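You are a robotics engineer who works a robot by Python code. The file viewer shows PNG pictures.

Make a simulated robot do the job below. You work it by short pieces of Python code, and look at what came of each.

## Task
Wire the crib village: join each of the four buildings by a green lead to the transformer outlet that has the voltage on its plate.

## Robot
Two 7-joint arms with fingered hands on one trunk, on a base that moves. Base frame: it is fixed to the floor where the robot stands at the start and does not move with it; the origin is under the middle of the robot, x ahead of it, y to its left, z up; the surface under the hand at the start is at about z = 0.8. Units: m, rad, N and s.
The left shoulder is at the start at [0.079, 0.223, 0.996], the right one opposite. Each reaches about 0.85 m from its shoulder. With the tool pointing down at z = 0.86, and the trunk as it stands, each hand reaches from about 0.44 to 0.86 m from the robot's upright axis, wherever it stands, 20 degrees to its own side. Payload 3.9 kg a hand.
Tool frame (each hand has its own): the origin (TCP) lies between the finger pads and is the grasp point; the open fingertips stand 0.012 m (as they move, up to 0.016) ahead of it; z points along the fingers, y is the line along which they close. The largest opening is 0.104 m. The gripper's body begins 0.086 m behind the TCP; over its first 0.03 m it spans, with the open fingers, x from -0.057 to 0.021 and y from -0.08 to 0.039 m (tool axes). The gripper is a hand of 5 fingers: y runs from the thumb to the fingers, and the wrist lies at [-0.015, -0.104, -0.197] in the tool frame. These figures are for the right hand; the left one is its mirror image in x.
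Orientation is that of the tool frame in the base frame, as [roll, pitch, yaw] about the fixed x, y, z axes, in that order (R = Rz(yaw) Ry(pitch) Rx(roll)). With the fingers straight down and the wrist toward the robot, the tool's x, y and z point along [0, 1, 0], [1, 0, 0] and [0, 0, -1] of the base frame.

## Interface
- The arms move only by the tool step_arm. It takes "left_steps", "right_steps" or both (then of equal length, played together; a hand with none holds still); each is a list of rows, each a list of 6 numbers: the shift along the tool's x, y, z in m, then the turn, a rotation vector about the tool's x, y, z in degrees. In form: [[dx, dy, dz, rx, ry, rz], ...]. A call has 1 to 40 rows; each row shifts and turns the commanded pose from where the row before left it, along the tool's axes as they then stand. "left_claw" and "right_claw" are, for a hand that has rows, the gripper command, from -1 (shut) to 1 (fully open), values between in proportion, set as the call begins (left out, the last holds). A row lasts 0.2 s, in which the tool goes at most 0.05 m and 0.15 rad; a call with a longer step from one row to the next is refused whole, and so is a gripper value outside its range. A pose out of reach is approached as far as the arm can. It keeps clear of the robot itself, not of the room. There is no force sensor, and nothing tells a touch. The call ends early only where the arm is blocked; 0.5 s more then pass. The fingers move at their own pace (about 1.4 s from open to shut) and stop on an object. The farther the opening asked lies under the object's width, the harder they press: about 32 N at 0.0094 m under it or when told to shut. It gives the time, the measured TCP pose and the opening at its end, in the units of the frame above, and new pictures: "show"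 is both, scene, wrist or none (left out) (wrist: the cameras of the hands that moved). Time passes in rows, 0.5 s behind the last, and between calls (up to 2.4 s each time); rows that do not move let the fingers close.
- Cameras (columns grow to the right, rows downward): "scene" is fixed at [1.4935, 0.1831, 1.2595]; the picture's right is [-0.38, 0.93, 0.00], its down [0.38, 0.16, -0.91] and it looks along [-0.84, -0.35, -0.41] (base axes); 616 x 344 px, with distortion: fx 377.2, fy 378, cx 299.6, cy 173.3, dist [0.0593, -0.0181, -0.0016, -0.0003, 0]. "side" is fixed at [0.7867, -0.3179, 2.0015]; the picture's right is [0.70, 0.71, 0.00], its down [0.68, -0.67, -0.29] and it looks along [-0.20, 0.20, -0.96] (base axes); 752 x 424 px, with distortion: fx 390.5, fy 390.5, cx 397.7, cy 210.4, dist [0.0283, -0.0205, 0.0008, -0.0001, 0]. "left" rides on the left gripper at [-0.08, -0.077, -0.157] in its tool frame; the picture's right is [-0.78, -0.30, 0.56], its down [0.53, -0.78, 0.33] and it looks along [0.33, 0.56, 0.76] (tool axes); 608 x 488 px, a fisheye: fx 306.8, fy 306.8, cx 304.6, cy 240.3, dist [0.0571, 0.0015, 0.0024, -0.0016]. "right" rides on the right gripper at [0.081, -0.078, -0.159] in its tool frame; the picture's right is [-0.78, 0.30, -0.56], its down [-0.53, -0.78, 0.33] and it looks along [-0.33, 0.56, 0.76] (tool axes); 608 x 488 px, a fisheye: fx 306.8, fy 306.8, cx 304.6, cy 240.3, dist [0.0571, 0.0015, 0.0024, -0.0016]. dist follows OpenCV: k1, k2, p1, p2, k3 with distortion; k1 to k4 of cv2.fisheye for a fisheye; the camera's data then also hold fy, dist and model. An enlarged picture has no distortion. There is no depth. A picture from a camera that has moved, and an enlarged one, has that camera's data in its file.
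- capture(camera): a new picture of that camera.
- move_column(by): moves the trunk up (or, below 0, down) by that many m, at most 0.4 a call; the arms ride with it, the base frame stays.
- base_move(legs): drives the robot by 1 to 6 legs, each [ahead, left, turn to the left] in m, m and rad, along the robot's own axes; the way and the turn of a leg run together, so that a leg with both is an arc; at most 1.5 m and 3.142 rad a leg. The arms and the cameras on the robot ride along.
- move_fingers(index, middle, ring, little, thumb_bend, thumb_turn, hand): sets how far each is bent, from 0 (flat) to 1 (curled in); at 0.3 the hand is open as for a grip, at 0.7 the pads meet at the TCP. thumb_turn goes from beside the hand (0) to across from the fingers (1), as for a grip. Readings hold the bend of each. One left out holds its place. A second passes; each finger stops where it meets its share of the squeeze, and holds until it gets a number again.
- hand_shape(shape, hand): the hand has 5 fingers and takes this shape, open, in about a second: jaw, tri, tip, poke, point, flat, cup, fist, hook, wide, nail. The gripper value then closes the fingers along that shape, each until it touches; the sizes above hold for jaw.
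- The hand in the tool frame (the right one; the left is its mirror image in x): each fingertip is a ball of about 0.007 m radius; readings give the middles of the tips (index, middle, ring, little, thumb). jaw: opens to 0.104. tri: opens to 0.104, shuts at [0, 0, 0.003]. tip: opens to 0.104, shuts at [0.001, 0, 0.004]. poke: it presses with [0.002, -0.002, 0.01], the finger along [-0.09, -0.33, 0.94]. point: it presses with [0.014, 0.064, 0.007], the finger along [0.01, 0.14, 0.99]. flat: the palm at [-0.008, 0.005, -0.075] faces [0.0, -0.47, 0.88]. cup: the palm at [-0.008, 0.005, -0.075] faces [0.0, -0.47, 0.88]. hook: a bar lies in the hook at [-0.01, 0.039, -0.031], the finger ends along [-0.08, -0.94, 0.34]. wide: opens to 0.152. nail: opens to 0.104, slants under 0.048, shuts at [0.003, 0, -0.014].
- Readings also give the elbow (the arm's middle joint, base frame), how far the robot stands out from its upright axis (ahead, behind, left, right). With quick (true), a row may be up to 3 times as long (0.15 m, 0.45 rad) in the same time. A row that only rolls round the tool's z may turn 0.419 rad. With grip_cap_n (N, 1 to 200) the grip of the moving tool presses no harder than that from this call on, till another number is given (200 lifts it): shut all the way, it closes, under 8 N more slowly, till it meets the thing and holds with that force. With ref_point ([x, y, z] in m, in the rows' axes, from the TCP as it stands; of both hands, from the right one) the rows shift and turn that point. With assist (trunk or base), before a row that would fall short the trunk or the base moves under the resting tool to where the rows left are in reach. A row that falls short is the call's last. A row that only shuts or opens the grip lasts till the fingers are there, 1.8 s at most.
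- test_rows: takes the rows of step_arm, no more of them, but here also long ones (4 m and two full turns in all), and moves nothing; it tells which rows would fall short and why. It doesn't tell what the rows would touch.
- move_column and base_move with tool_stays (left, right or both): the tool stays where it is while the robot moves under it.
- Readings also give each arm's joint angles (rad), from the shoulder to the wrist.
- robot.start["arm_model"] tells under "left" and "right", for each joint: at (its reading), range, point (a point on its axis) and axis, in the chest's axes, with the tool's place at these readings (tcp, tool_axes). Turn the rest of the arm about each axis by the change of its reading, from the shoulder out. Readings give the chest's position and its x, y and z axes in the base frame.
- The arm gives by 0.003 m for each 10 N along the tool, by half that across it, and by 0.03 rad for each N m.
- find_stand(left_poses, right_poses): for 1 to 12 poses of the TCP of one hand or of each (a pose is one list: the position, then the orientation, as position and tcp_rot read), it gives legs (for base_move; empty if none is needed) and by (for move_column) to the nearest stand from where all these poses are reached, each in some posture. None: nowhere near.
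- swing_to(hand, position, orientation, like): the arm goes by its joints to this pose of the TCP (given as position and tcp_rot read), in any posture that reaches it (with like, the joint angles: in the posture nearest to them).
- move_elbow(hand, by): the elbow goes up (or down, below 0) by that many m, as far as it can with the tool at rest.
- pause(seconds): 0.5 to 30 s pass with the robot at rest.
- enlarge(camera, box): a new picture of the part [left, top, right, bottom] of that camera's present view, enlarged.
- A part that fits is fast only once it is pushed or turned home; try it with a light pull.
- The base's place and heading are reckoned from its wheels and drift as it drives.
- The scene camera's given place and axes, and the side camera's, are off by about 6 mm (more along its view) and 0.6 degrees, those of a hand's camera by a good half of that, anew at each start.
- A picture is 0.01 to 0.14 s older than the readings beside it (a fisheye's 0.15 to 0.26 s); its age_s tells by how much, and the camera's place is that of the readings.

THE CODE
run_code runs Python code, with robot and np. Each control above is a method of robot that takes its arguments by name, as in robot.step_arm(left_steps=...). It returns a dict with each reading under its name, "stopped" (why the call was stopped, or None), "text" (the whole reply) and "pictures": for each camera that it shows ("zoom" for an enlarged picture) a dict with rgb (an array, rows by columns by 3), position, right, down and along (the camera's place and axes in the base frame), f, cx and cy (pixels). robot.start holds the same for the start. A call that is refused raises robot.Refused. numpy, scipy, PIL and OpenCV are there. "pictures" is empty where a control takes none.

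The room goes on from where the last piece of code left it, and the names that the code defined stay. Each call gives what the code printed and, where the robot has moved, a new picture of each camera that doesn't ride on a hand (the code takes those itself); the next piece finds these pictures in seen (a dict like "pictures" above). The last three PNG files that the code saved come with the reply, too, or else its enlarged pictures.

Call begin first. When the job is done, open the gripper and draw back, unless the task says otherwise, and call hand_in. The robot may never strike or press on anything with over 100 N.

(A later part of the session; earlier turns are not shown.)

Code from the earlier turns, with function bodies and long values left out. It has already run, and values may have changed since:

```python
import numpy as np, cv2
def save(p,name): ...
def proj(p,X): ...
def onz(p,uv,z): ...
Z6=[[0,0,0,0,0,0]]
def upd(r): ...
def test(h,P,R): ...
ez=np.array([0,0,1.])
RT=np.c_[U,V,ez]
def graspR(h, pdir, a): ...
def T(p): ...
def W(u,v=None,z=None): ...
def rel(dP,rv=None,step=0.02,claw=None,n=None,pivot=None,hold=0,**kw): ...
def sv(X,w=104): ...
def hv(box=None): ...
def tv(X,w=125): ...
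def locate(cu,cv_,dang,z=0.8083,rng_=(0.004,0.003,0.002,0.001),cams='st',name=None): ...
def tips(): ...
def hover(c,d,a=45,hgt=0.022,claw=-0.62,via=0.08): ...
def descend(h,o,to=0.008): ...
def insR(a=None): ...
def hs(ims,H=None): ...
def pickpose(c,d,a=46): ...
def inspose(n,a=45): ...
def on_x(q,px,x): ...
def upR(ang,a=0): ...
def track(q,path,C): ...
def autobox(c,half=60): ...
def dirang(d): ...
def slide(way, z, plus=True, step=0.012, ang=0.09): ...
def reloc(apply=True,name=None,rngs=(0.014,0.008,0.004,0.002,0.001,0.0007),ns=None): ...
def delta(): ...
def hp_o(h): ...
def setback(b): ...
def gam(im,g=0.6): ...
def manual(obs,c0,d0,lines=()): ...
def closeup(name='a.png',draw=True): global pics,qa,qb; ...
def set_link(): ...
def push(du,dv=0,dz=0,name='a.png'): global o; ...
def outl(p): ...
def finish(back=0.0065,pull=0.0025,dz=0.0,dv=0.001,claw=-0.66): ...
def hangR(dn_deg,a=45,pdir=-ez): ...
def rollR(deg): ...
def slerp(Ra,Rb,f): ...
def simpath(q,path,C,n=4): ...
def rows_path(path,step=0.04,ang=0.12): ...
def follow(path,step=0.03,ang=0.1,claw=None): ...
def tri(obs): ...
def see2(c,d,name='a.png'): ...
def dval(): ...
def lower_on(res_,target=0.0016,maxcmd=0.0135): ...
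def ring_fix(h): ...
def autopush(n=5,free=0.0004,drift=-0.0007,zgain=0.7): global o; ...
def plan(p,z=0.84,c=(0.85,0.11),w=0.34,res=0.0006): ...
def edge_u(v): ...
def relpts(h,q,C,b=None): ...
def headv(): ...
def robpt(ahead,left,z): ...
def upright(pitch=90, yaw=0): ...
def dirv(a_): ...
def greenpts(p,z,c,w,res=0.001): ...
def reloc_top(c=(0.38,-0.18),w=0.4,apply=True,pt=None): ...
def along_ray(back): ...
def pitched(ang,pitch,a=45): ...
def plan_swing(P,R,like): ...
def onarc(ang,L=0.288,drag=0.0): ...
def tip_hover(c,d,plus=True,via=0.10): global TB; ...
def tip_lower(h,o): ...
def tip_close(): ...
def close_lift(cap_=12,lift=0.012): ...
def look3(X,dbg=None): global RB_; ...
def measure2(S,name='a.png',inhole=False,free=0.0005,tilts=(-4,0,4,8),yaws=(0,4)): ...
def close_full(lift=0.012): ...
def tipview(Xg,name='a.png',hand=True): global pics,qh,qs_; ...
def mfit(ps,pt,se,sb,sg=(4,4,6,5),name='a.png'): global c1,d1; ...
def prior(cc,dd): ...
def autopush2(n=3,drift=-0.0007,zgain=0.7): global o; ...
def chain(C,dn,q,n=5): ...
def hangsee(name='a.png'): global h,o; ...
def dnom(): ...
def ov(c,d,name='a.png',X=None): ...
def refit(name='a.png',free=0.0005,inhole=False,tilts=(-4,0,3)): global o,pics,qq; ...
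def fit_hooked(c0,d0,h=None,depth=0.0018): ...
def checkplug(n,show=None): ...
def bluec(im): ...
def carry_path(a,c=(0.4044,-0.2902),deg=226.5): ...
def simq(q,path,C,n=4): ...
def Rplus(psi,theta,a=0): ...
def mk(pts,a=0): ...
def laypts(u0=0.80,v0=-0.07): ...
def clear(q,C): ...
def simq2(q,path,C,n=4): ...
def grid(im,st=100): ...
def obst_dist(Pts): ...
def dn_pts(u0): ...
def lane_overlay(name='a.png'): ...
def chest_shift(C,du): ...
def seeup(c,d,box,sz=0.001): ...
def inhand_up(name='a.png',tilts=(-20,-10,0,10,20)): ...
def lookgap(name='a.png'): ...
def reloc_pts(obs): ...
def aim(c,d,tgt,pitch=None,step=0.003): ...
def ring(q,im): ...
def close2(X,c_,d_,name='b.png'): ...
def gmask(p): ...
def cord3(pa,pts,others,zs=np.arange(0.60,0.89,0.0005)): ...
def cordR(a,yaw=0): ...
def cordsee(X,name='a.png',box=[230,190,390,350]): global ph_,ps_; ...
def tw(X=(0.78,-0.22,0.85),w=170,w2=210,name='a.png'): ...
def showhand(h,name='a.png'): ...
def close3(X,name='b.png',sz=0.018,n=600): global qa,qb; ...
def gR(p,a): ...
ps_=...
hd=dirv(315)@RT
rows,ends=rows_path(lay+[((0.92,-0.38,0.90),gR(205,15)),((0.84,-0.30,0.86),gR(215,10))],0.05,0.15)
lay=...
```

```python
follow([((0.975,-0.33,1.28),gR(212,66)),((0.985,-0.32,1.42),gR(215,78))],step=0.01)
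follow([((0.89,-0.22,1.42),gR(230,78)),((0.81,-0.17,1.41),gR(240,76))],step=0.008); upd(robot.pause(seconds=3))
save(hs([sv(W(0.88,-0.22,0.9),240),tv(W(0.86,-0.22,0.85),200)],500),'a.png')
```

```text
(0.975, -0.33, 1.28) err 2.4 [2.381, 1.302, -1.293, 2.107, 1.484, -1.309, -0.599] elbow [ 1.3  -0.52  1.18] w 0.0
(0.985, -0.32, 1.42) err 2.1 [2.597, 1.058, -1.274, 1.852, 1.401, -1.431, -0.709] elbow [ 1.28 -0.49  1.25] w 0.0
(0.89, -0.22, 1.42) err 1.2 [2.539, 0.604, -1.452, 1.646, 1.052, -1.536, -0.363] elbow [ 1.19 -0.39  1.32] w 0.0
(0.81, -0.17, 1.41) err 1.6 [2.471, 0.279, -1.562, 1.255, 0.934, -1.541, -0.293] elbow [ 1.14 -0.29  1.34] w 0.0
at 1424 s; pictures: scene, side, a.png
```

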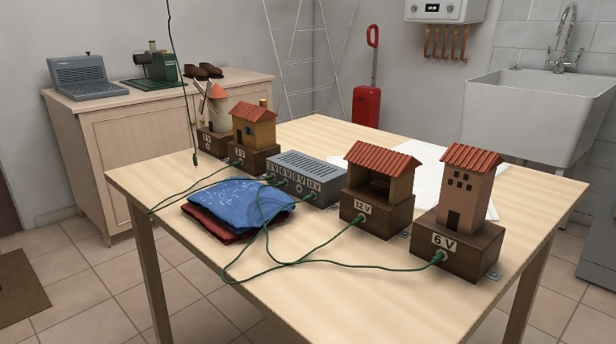

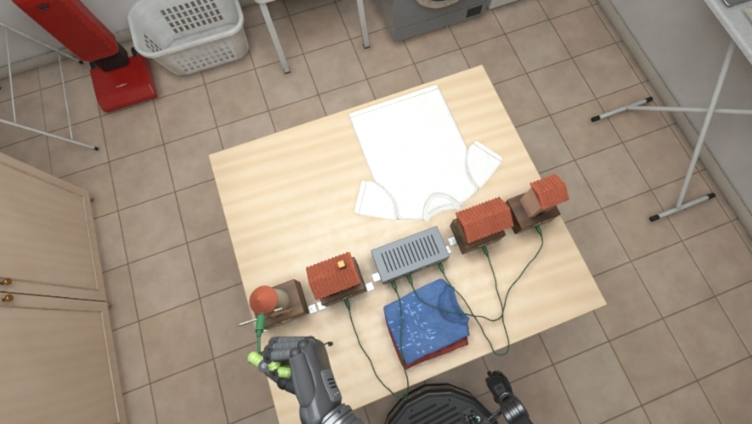

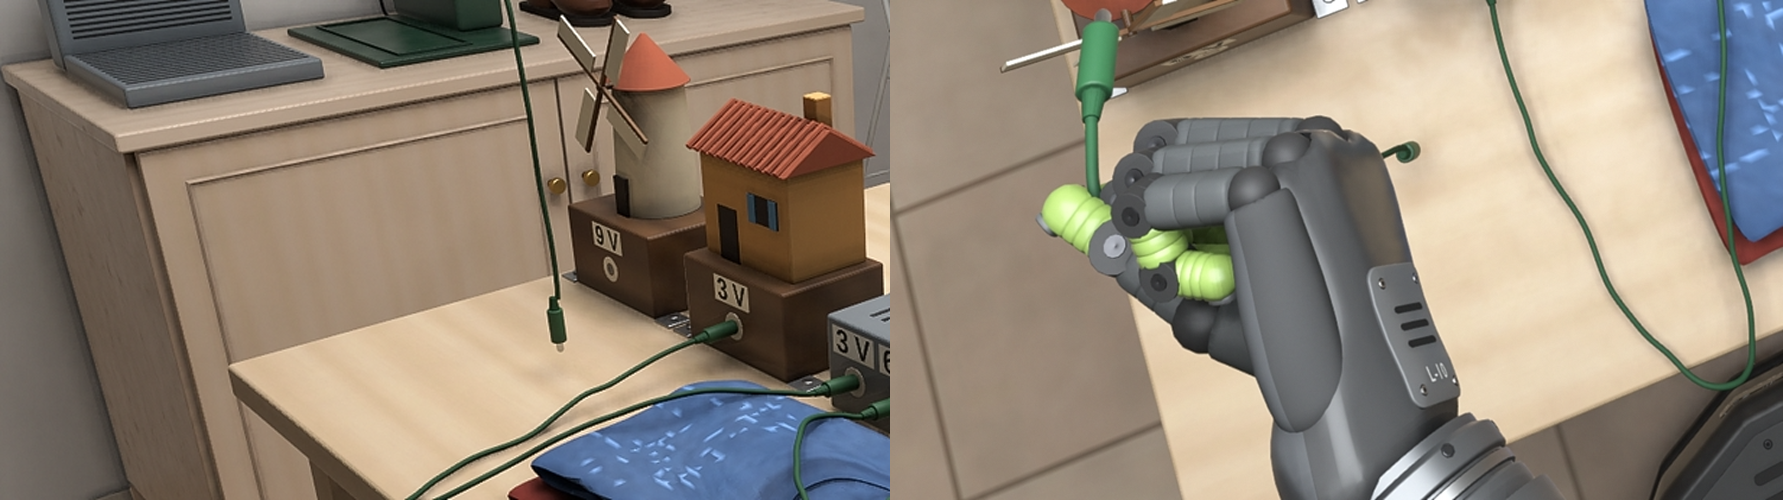

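```python
def findB1():
    global ps_
    ps_=sv(W(0.86,-0.2,0.82),150); m=gmask(ps_)
    poly=np.array([proj(ps_,W(u,v,0.815)) for u,v in ((0.765,-0.05),(0.765,-0.37),(1.02,-0.37),(1.02,-0.05))]).astype(np.int32)
    roi=np.zeros_like(m); cv2.fillPoly(roi,[poly],1)
    dt=cv2.GaussianBlur(cv2.distanceTransform(m,cv2.DIST_L2,5),(0,0),2)*roi; y,x=np.unravel_index(dt.argmax(),dt.shape)
    return T(onz(ps_,(x,y),0.8085))[:2],dt.max()
frames=[]
def stepto(u,v,z,p,a,st=0.008):
    follow([((u,v,z),gR(p,a))],step=st); b,sz=findB1(); print('   B1',b.round(3),'%.1f'%sz,'offset',(b-[u,v]).round(3)); frames.append(ps_['rgb'].copy()); return b
stepto(0.80,-0.19,1.390,240,75,0.005)
stepto(0.815,-0.20,1.372,240,73,0.005)
stepto(0.835,-0.21,1.35,240,71)
stepto(0.86,-0.22,1.32,240,68)
save(np.vstack([np.hstack(frames[:2]),np.hstack(frames[2:4])]),'a.png')
```

```text
(0.8, -0.19, 1.39) err 2.8 [2.431, 0.332, -1.564, 1.299, 0.92, -1.52, -0.271] elbow [ 1.14 -0.31  1.33] w 0.0
   B1 [ 0.803 -0.242] 5.3 offset [ 0.003 -0.052]
(0.815, -0.2, 1.372) err 1.3 [2.429, 0.408, -1.566, 1.424, 0.944, -1.552, -0.213] elbow [ 1.14 -0.33  1.32] w 0.0
   B1 [ 0.81  -0.211] 3.9 offset [-0.005 -0.011]
(0.835, -0.21, 1.35) err 1.9 [2.419, 0.489, -1.548, 1.567, 0.962, -1.602, -0.148] elbow [ 1.15 -0.35  1.31] w 0.0
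   B1 [ 0.864 -0.203] 4.4 offset [0.029 0.007]
(0.86, -0.22, 1.32) err 2.0 [2.4, 0.564, -1.525, 1.709, 0.99, -1.656, -0.063] elbow [ 1.16 -0.38  1.3 ] w 0.0
   B1 [ 0.89 -0.13] 5.1 offset [0.03 0.09]
at 1433 s; pictures: scene, side, a.png
```

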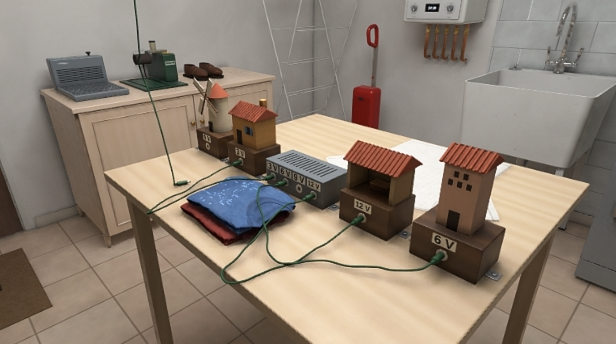

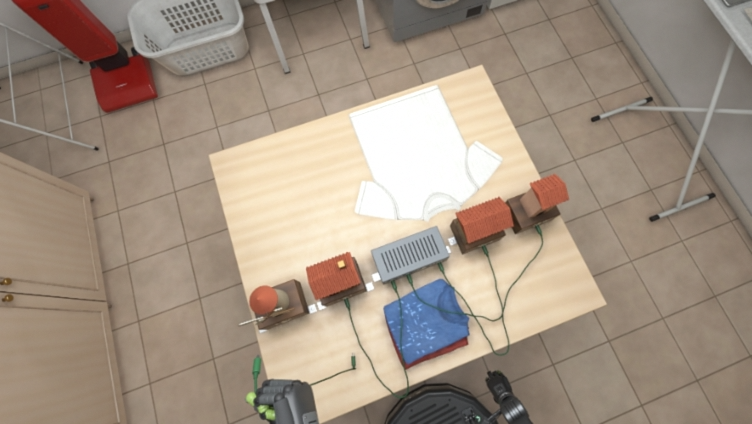

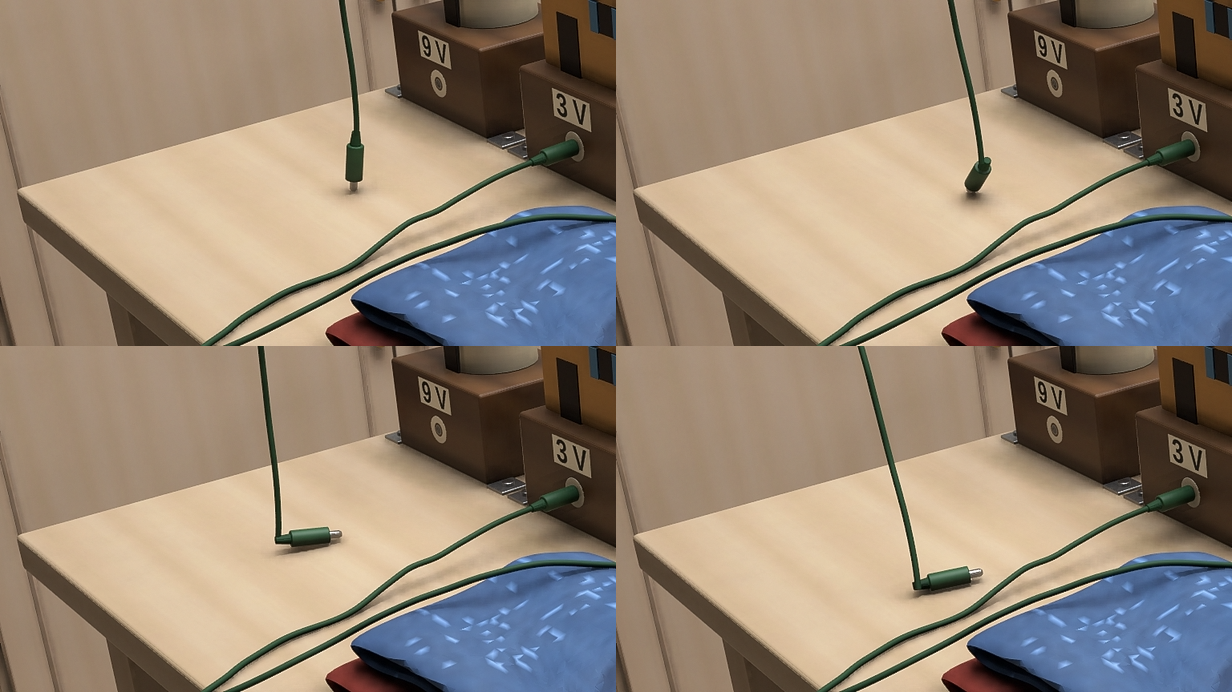

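```python
frames=[]
b=stepto(0.875,-0.28,1.295,240,66)
b=stepto(0.90,-0.28-0.025-(b[1]+0.16)*0.6,1.25,240,62)
save(np.hstack(frames[:2]),'a.png')
```

```text
(0.875, -0.28, 1.295) err 2.7 [2.386, 0.766, -1.525, 1.834, 1.018, -1.613, -0.101] elbow [ 1.19 -0.43  1.27] w 0.0
   B1 [ 0.885 -0.136] 5.0 offset [0.01  0.144]
(0.9, np.float64(-0.3196295780107683), 1.25) err 2.8 [2.368, 0.942, -1.538, 1.984, 1.049, -1.578, -0.07] elbow [ 1.22 -0.47  1.24] w 0.0
   B1 [ 0.881 -0.138] 5.0 offset [-0.019  0.181]
at 1438 s; pictures: scene, side, a.png
```

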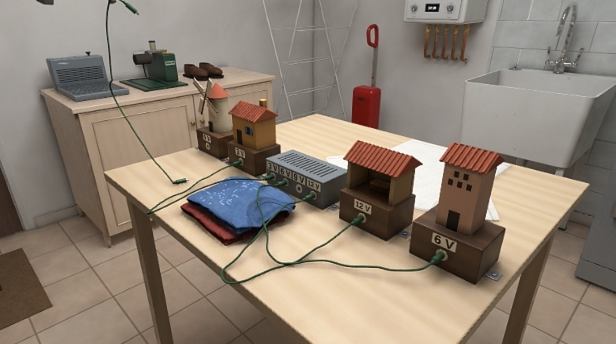

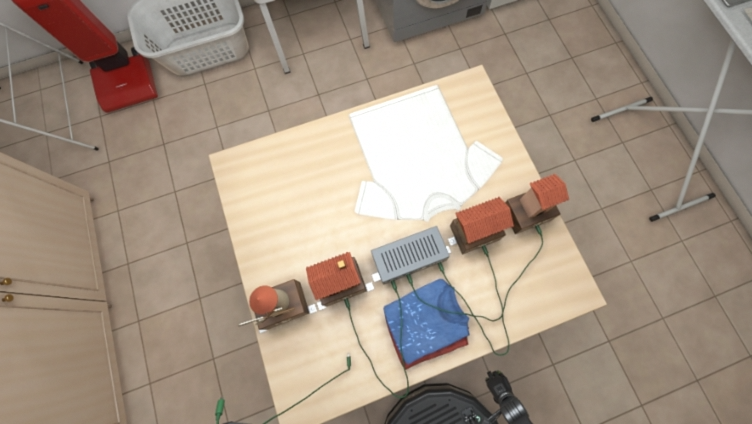

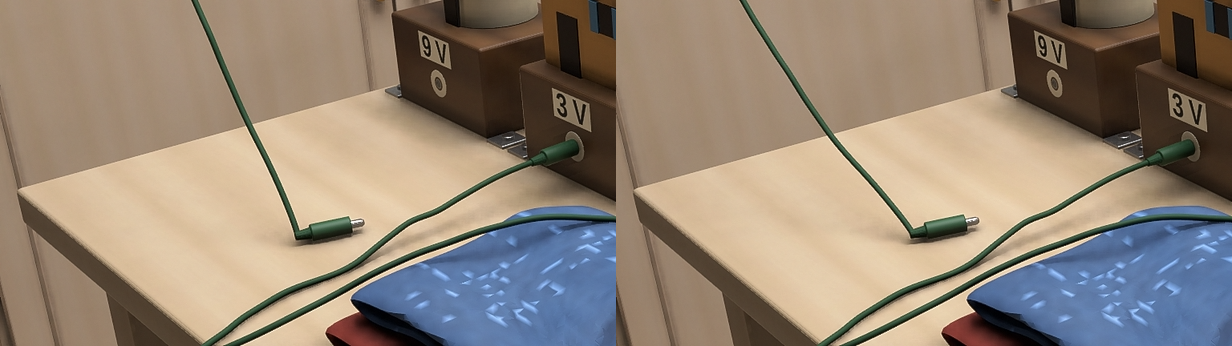

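```python
frames=[]
b=stepto(0.925,-0.36,1.195,238,56)
if -0.2<b[1]<-0.115: b=stepto(0.95,-0.39,1.13,235,48)
if -0.2<b[1]<-0.115: b=stepto(0.965,-0.405,1.06,232,40)
save(np.hstack(frames[:3]),'a.png')
```

```text
(0.925, -0.36, 1.195) err 2.4 [2.295, 1.173, -1.515, 2.112, 1.11, -1.489, -0.103] elbow [ 1.26 -0.5   1.19] w 0.0
   B1 [ 0.884 -0.137] 5.0 offset [-0.041  0.223]
(0.95, -0.39, 1.13) err 1.7 [2.201, 1.391, -1.51, 2.192, 1.208, -1.351, -0.169] elbow [ 1.31 -0.53  1.15] w 0.0
   B1 [ 0.884 -0.137] 5.0 offset [-0.066  0.253]
(0.965, -0.405, 1.06) err 1.4 [2.08, 1.552, -1.55, 2.218, 1.276, -1.187, -0.251] elbow [ 1.36 -0.53  1.12] w 0.0
   B1 [ 0.88  -0.136] 5.0 offset [-0.085  0.269]
at 1446 s; pictures: scene, side, a.png
```

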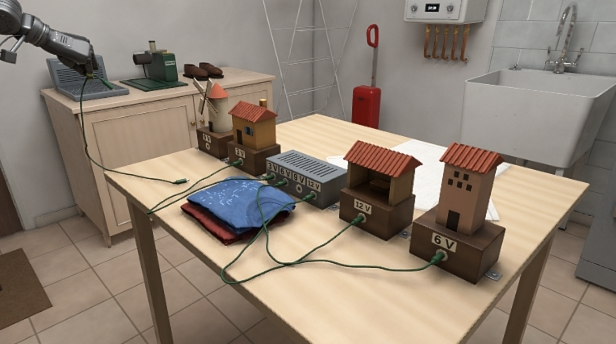

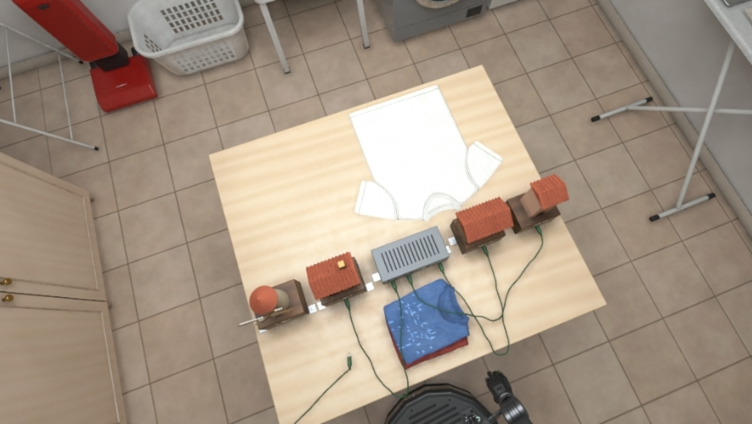

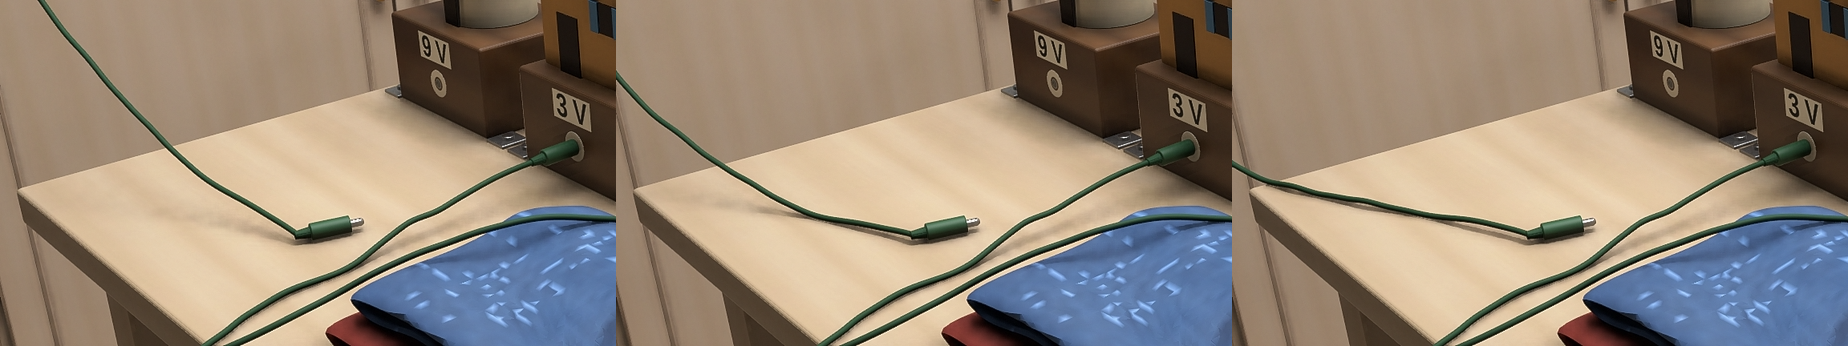

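```python
frames=[]
b=stepto(0.91,-0.38,0.99,215,30,0.01)
b=stepto(0.86,-0.32,0.93,205,20,0.01)
save(hs([sv(W(0.90,-0.27,0.85),190),tv(W(0.90,-0.28,0.82),200)],500),'a.png')
for p in (130,145,160): print(p,test('left',W(0.79,-0.24,0.80),gR(p,46)))
```

```text
(0.91, -0.38, 0.99) err 0.4 [1.909, 1.431, -1.644, 1.946, 1.602, -0.902, -0.675] elbow [ 1.32 -0.53  1.12] w 0.0
   B1 [ 0.886 -0.139] 4.9 offset [-0.024  0.241]
(0.86, -0.32, 0.93) err 0.9 [1.792, 1.164, -1.709, 1.695, 1.845, -0.855, -0.897] elbow [ 1.23 -0.51  1.13] w 0.0
   B1 [ 0.885 -0.138] 4.9 offset [0.025 0.182]
130 every row is in reach
left fingertips at the last pose, as now bent (base frame): [[0.61, -0.567, 0.795], [0.62, -0.601, 0.846], [0.616, -0.597, 0.863], [0.614, -0.592, 0.876], [0.609, -0.562, 0.802]]
145 every row is in reach
left fingertips at the last pose, as now bent (base frame): [[0.61, -0.567, 0.795], [0.629, -0.597, 0.847], [0.623, -0.595, 0.864], [0.62, -0.591, 0.876], [0.608, -0.563, 0.802]]
160 every row is in reach
left fingertips at the last pose, as now bent (base frame): [[0.61, -0.568, 0.795], [0.636, -0.592, 0.846], [0.63, -0.59, 0.864], [0.626, -0.587, 0.876], [0.607, -0.564, 0.802]]
at 1452 s; pictures: scene, side, a.png
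```

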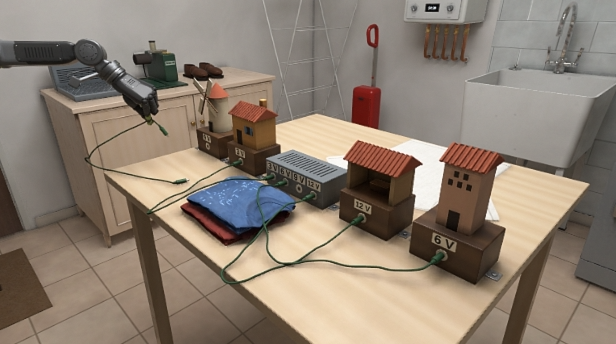

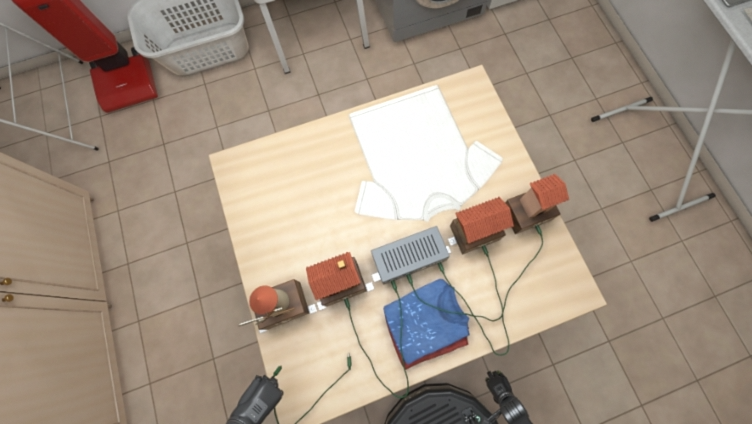

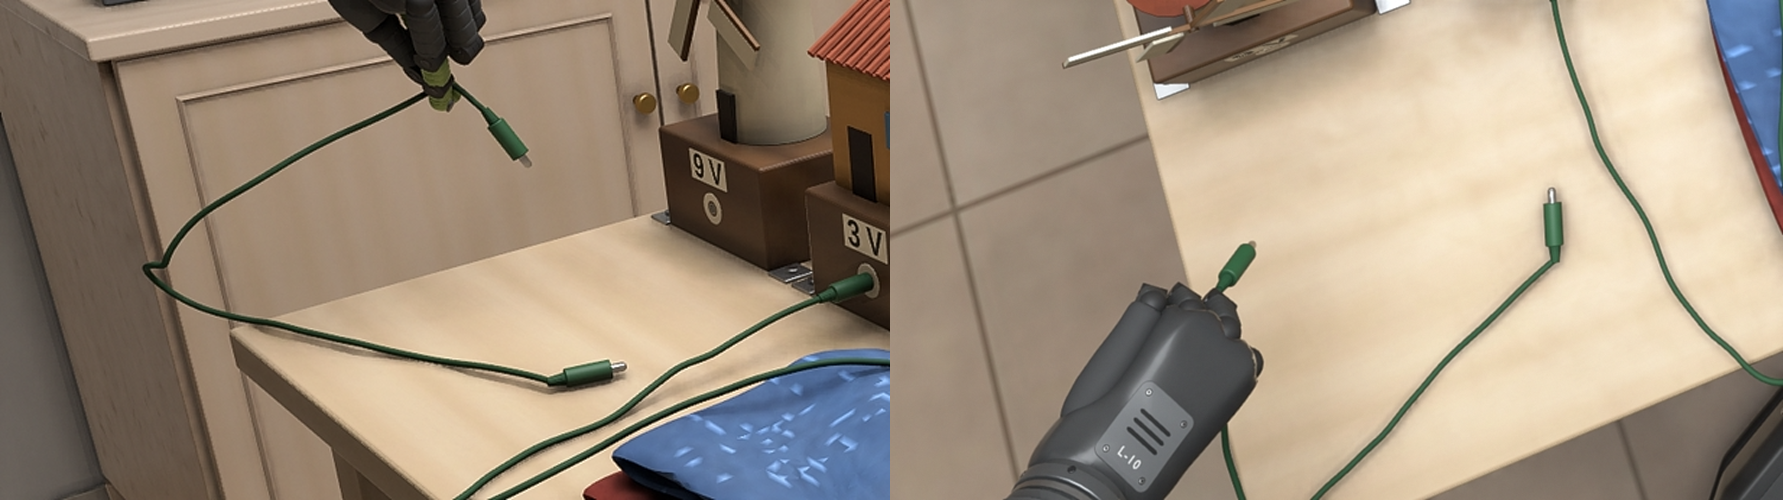

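```python
b=stepto(0.835,-0.275,0.875,218,12,0.01)
b=stepto(0.845,-0.278,0.84,222,8,0.006)
b=stepto(0.85,-0.28,0.818,225,5,0.005)
save(hs([sv(W(0.88,-0.27,0.83),150),tv(W(0.88,-0.27,0.82),180)],500),'a.png')
```

```text
(0.835, -0.275, 0.875) err 1.2 [1.758, 0.998, -1.824, 1.637, 1.684, -0.719, -0.463] elbow [ 1.19 -0.48  1.12] w 0.0
   B1 [ 0.885 -0.138] 4.9 offset [0.05  0.137]
(0.845, -0.278, 0.84) err 1.6 [1.758, 1.0, -1.894, 1.634, 1.716, -0.668, -0.41] elbow [ 1.19 -0.48  1.12] w 0.0
   B1 [ 0.884 -0.137] 4.9 offset [0.039 0.141]
(0.85, -0.28, 0.818) err 1.9 [1.716, 1.004, -1.904, 1.623, 1.703, -0.637, -0.349] elbow [ 1.18 -0.48  1.1 ] w 0.0
   B1 [ 0.884 -0.137] 5.1 offset [0.034 0.143]
at 1457 s; pictures: scene, side, a.png
```

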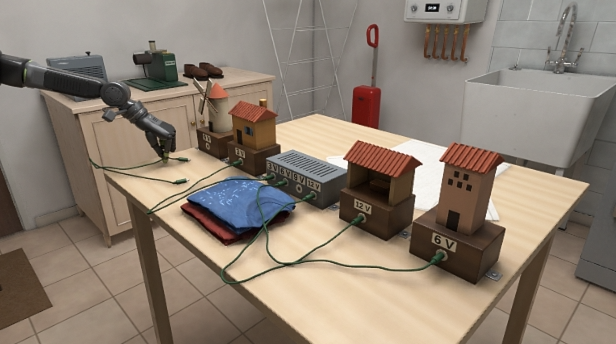

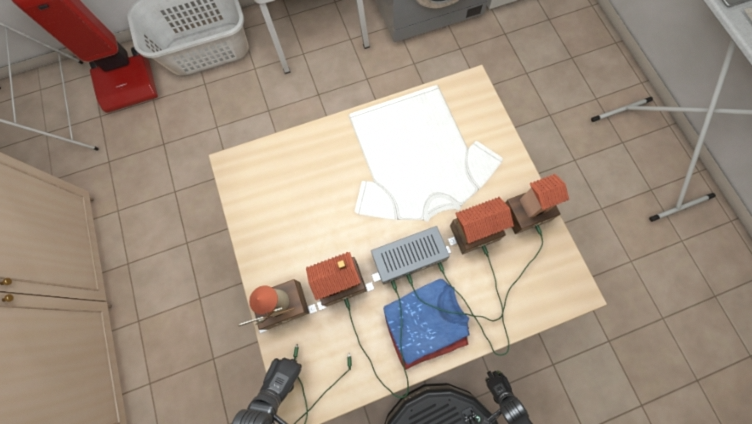

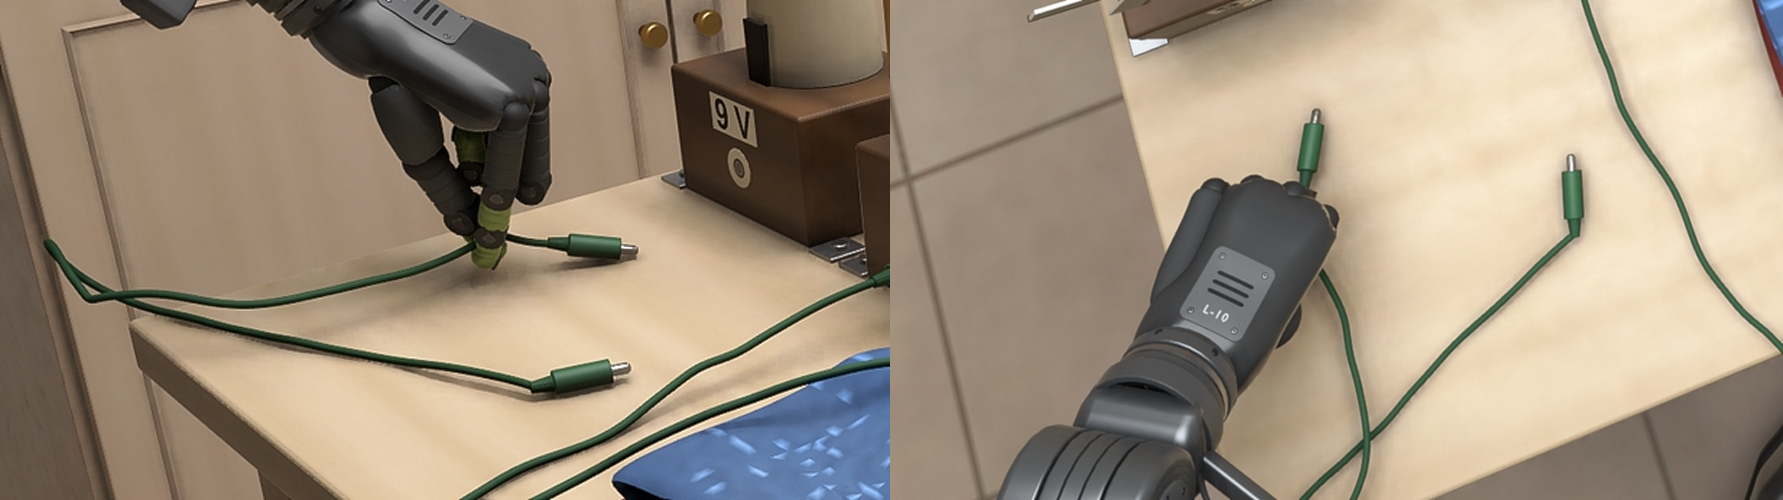

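```python
save(hs([sv(W(1.0,-0.33,0.83),104),hv([300,0,608,300])],560),'a.png')
```

```text
at 1457 s; pictures: a.png
```

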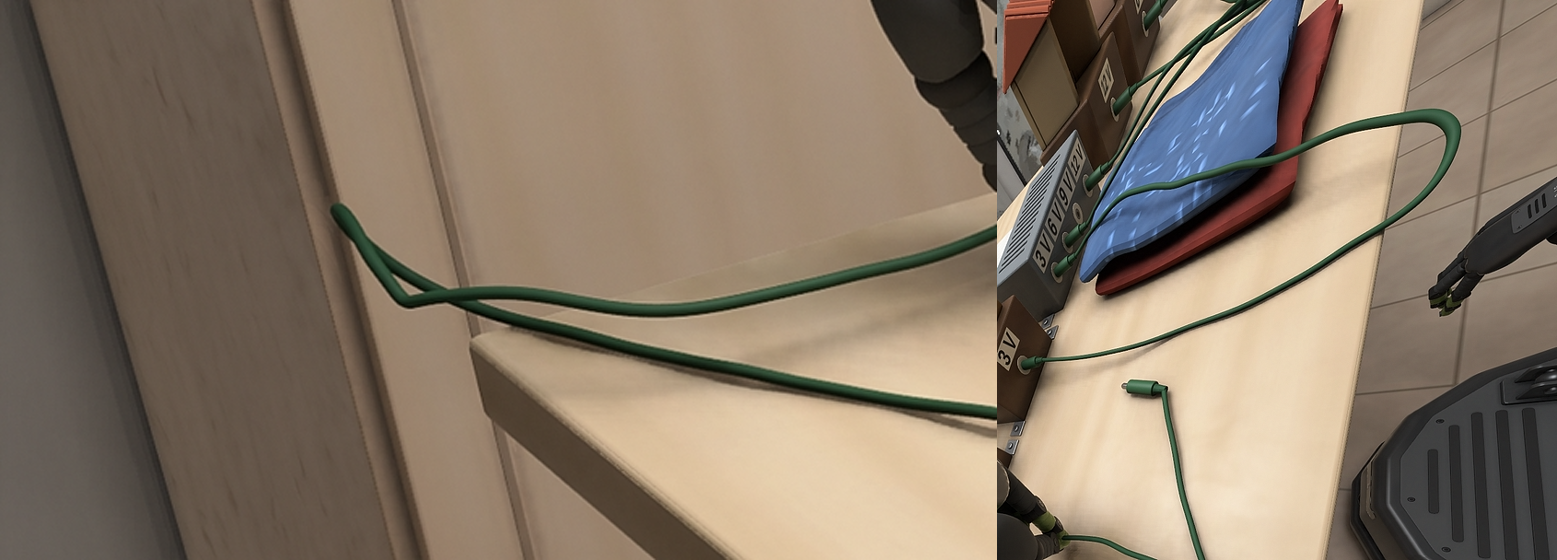

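```python
b=stepto(0.83,-0.29,0.826,205,5,0.006)
b=stepto(0.812,-0.285,0.819,192,5,0.006)
save(hs([sv(W(0.90,-0.29,0.83),160),tv(W(0.88,-0.27,0.82),180)],500),'a.png')
```

```text
(0.83, -0.29, 0.826) err 1.9 [1.597, 0.911, -1.724, 1.332, 2.091, -0.885, -1.052] elbow [ 1.16 -0.46  1.09] w 0.0
   B1 [ 0.879 -0.168] 4.9 offset [0.049 0.122]
(0.812, -0.285, 0.819) err 1.0 [1.539, 0.782, -1.639, 1.087, 2.185, -1.091, -1.365] elbow [ 1.13 -0.44  1.07] w 0.0
   B1 [ 0.79  -0.243] 5.0 offset [-0.022  0.042]
at 1460 s; pictures: scene, side, a.png
```

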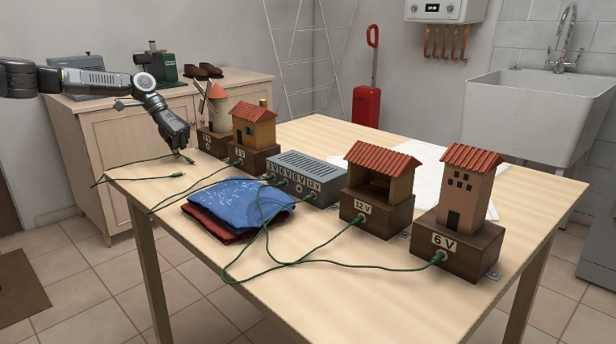

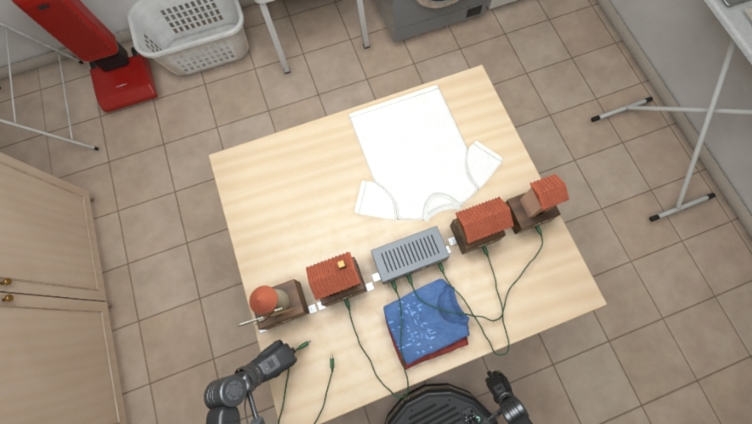

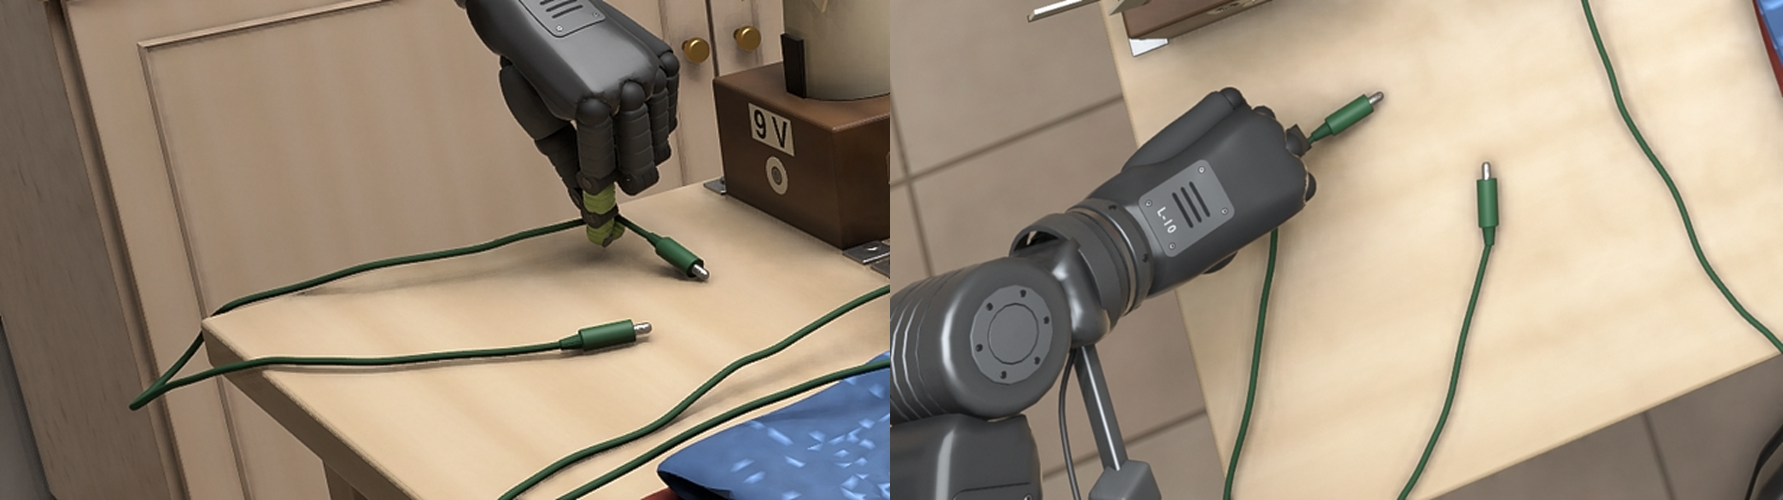

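```python
b=stepto(0.825,-0.28,0.816,222,5,0.006)
save(hs([sv(W(0.90,-0.29,0.83),160),tv(W(0.88,-0.27,0.82),180)],500),'a.png')
```

```text
(0.825, -0.28, 0.816) err 0.6 [1.658, 0.927, -1.848, 1.471, 1.847, -0.668, -0.55] elbow [ 1.16 -0.47  1.1 ] w 0.0
   B1 [ 0.87  -0.185] 4.6 offset [0.045 0.095]
at 1462 s; pictures: scene, side, a.png
```

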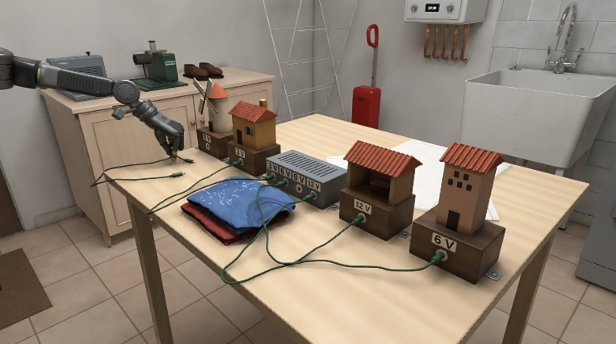

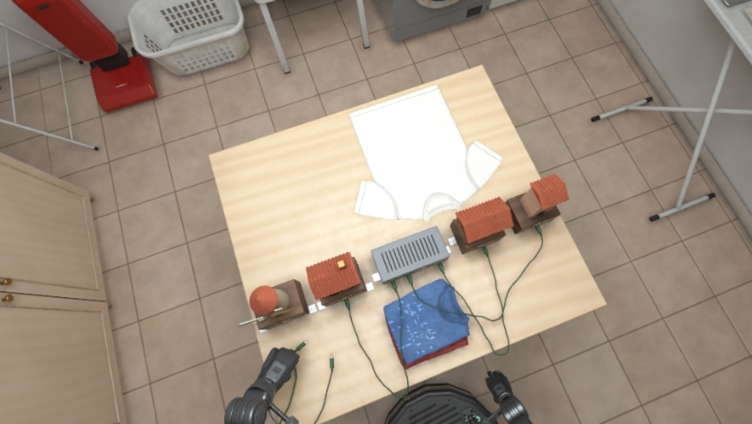

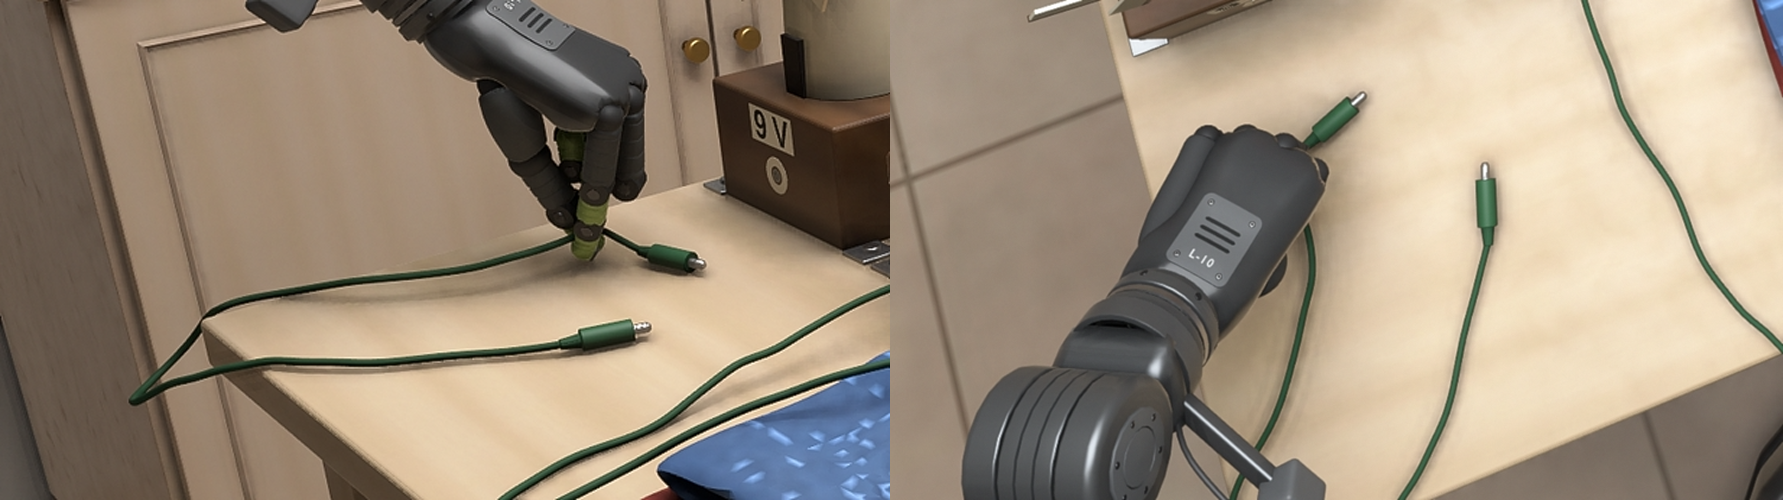

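```python
r=upd(robot.step_arm(left_steps=Z6*2,left_claw=-0.55)); print(r['left_grip_width'],r['left_fingertips'])
a1=sv(W(0.88,-0.27,0.83),150)
rel(ez*0.02,step=0.005); rel(ez*0.06,step=0.015)
save(hs([a1,sv(W(0.88,-0.27,0.83),150)],480),'a.png')
```

```text
0.0235 [[-0.0004, 0.019, 0.0042], [0.0079, -0.0031, -0.0479], [0.0251, -0.0067, -0.0559], [0.0356, -0.0089, -0.0621], [-0.0005, -0.0199, 0.0036]]
at 1466 s; pictures: scene, side, a.png
```

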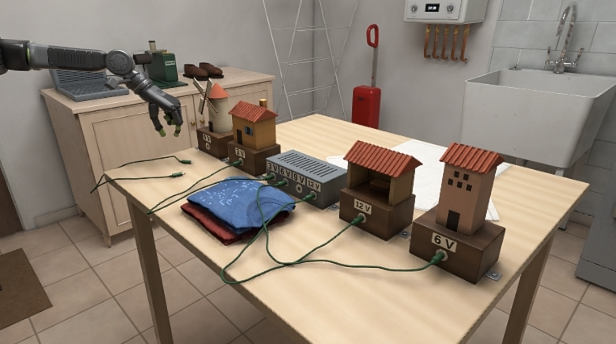

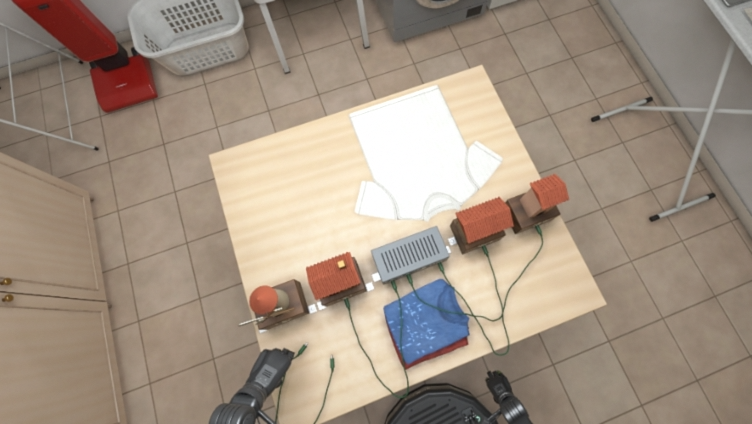

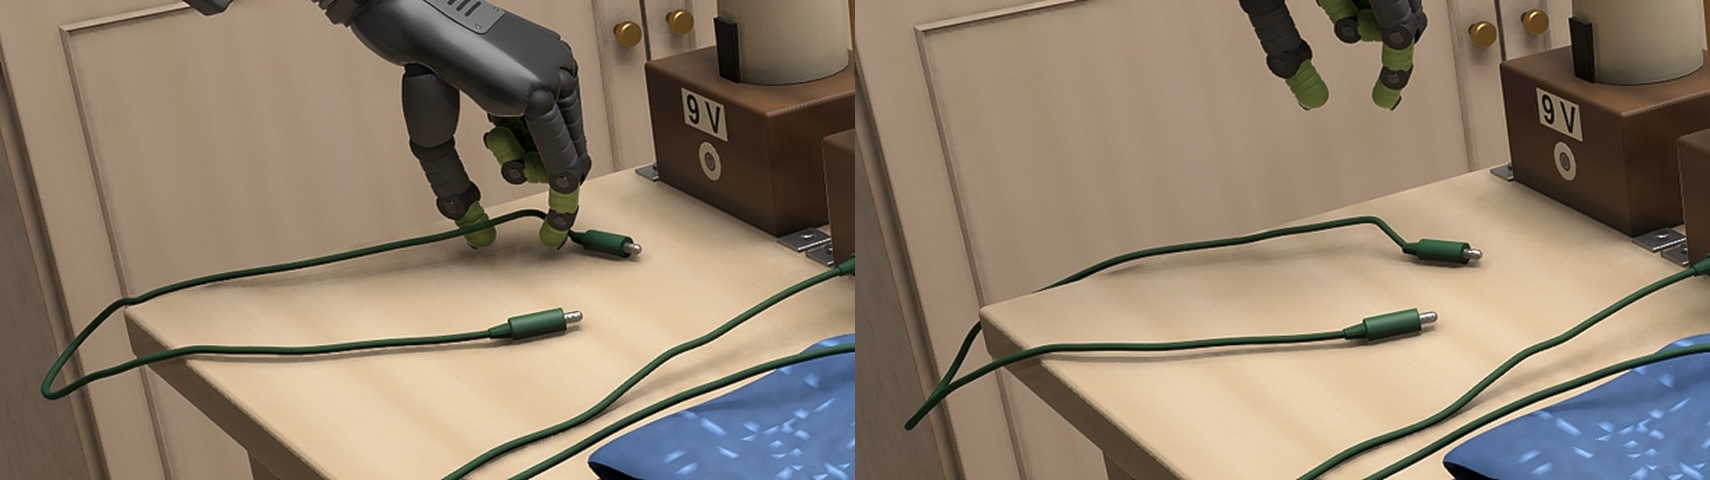

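```python
upd(robot.hand_shape(shape='nail',hand='left'))
follow([((0.84,-0.31,0.95),gR(190,35))],claw=-0.62)
pt_=tv(W(0.83,-0.24,0.82),130); save(hs([sv(W(0.88,-0.27,0.83),150),pt_],480),'a.png')
def findplug(p,u,v,rad=0.03):
    m=gmask(p); roi=np.zeros_like(m); cv2.fillPoly(roi,[np.array([proj(p,W(u+rad*np.cos(t),v+rad*np.sin(t),0.8085)) for t in np.linspace(0,6.28,16)]).astype(np.int32)],1)
    dt=cv2.distanceTransform(m,cv2.DIST_L2,5)*roi; ys,xs=np.nonzero(dt>0.75*dt.max()); Xs=np.array([T(onz(p,(x,y),0.8085))[:2] for x,y in zip(xs,ys)])
    c_=Xs.mean(0); w_,v_=np.linalg.eigh(np.cov((Xs-c_).T)); return c_,np.degrees(np.arctan2(v_[1,1],v_[0,1]))%180
b,ang=findplug(pt_,0.80,-0.245); print(b,ang)
c,d=locate(b[0],b[1],ang,cams='st',name='b.png')
dh=np.array([d[0],d[1],0]); dh/=np.linalg.norm(dh); Rg=graspR('left',dh,46)
rows,ends=rows_path([(tuple(T(c+ez*0.08)),Rg),(tuple(T(c)),Rg),((0.77,-0.26,0.83),insR(44.5)),((0.725,-0.262,0.826),insR(44.5))],0.05,0.15); print(ends,robot.test_rows(left_steps=rows)['text'][:300])
print([j['range'] for j in robot.start['arm_model']['left']['joints']] if isinstance(robot.start['arm_model']['left'],dict) and 'joints' in robot.start['arm_model']['left'] else '')
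```

```text
(0.84, -0.31, 0.95) err 1.3 [1.801, 1.183, -1.698, 1.714, 1.948, -0.75, -1.306] elbow [ 1.24 -0.51  1.12] w 0.0203
[ 0.803  -0.2484] 122.79948990148353
plug [ 0.8023 -0.2474  0.8076] dir 122.7 [30, 51] med 0.44
[8, 10, 17, 18] every row is in reach
left fingertips at the last pose, as now bent (base frame): [[0.561, -0.552, 0.833], [0.568, -0.576, 0.864], [0.561, -0.576, 0.882], [0.557, -0.576, 0.894], [0.549, -0.583, 0.835]]
at 1469 s; pictures: scene, side, a.png, b.png
```

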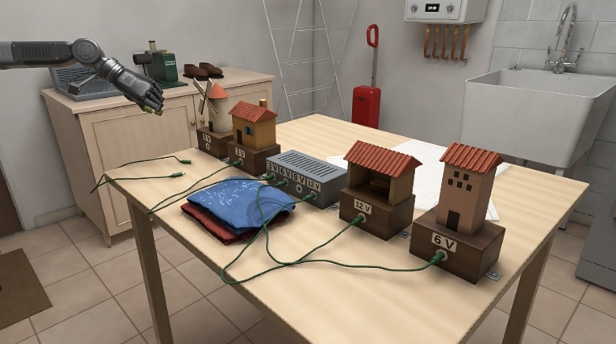

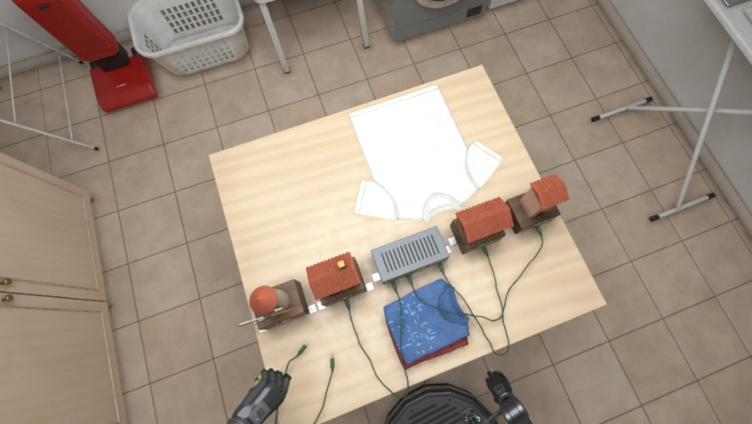

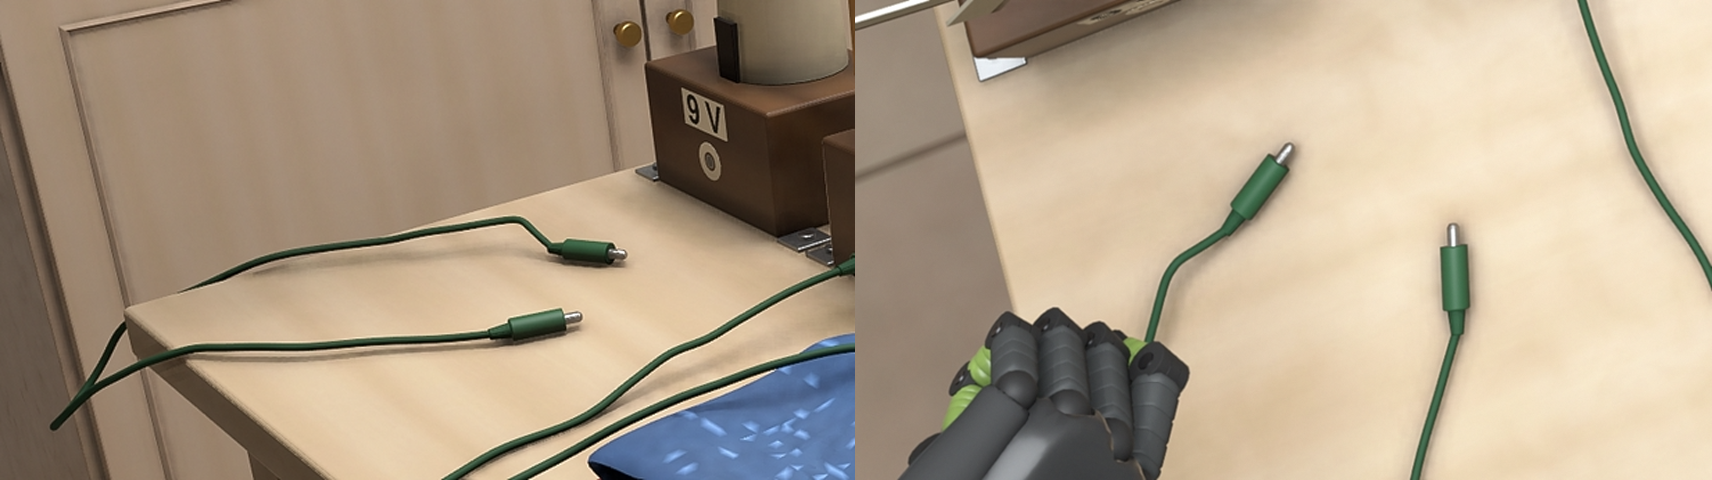

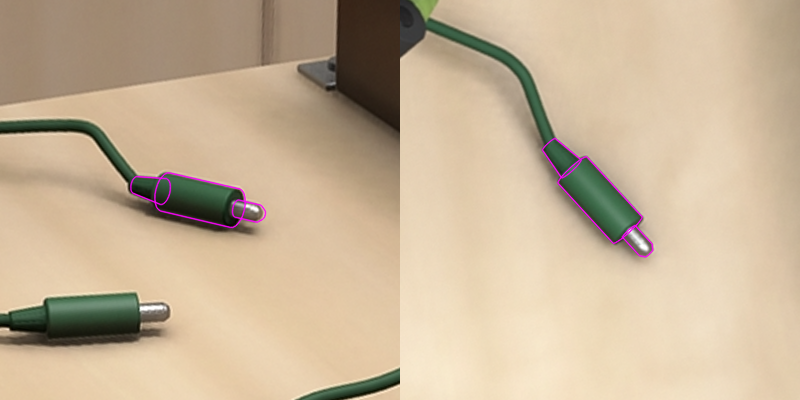

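```python
follow([((0.82,-0.28,0.92),gR(155,42))]); res_=hover(c,d,46,via=0.07)
```

```text
(0.82, -0.28, 0.92) err 2.4 [1.574, 1.0, -1.522, 1.326, 2.405, -1.117, -2.25] elbow [ 1.18 -0.48  1.09] w 0.0198
left at [ 0.6183 -0.569   0.869 ] err [-0.2423  1.9148 -0.5188] ang [ 0.08 -0.37 -0.02] w 0.0198 q [1.489, 0.525, -1.457, 0.548, 2.414, -1.747, -2.882]
left at [ 0.619  -0.5717  0.8219] err [ 0.4577 -0.7852  0.3812] ang [-0.2   0.15  0.16] w 0.0198 q [1.415, 0.464, -1.44, 0.419, 2.37, -1.747, -2.99]
apparent shift [-1.6 -0.7 -1.4] [20] pinch off [-7.3  1.5 23. ]
at 1474 s; pictures: scene, side, a.png
```

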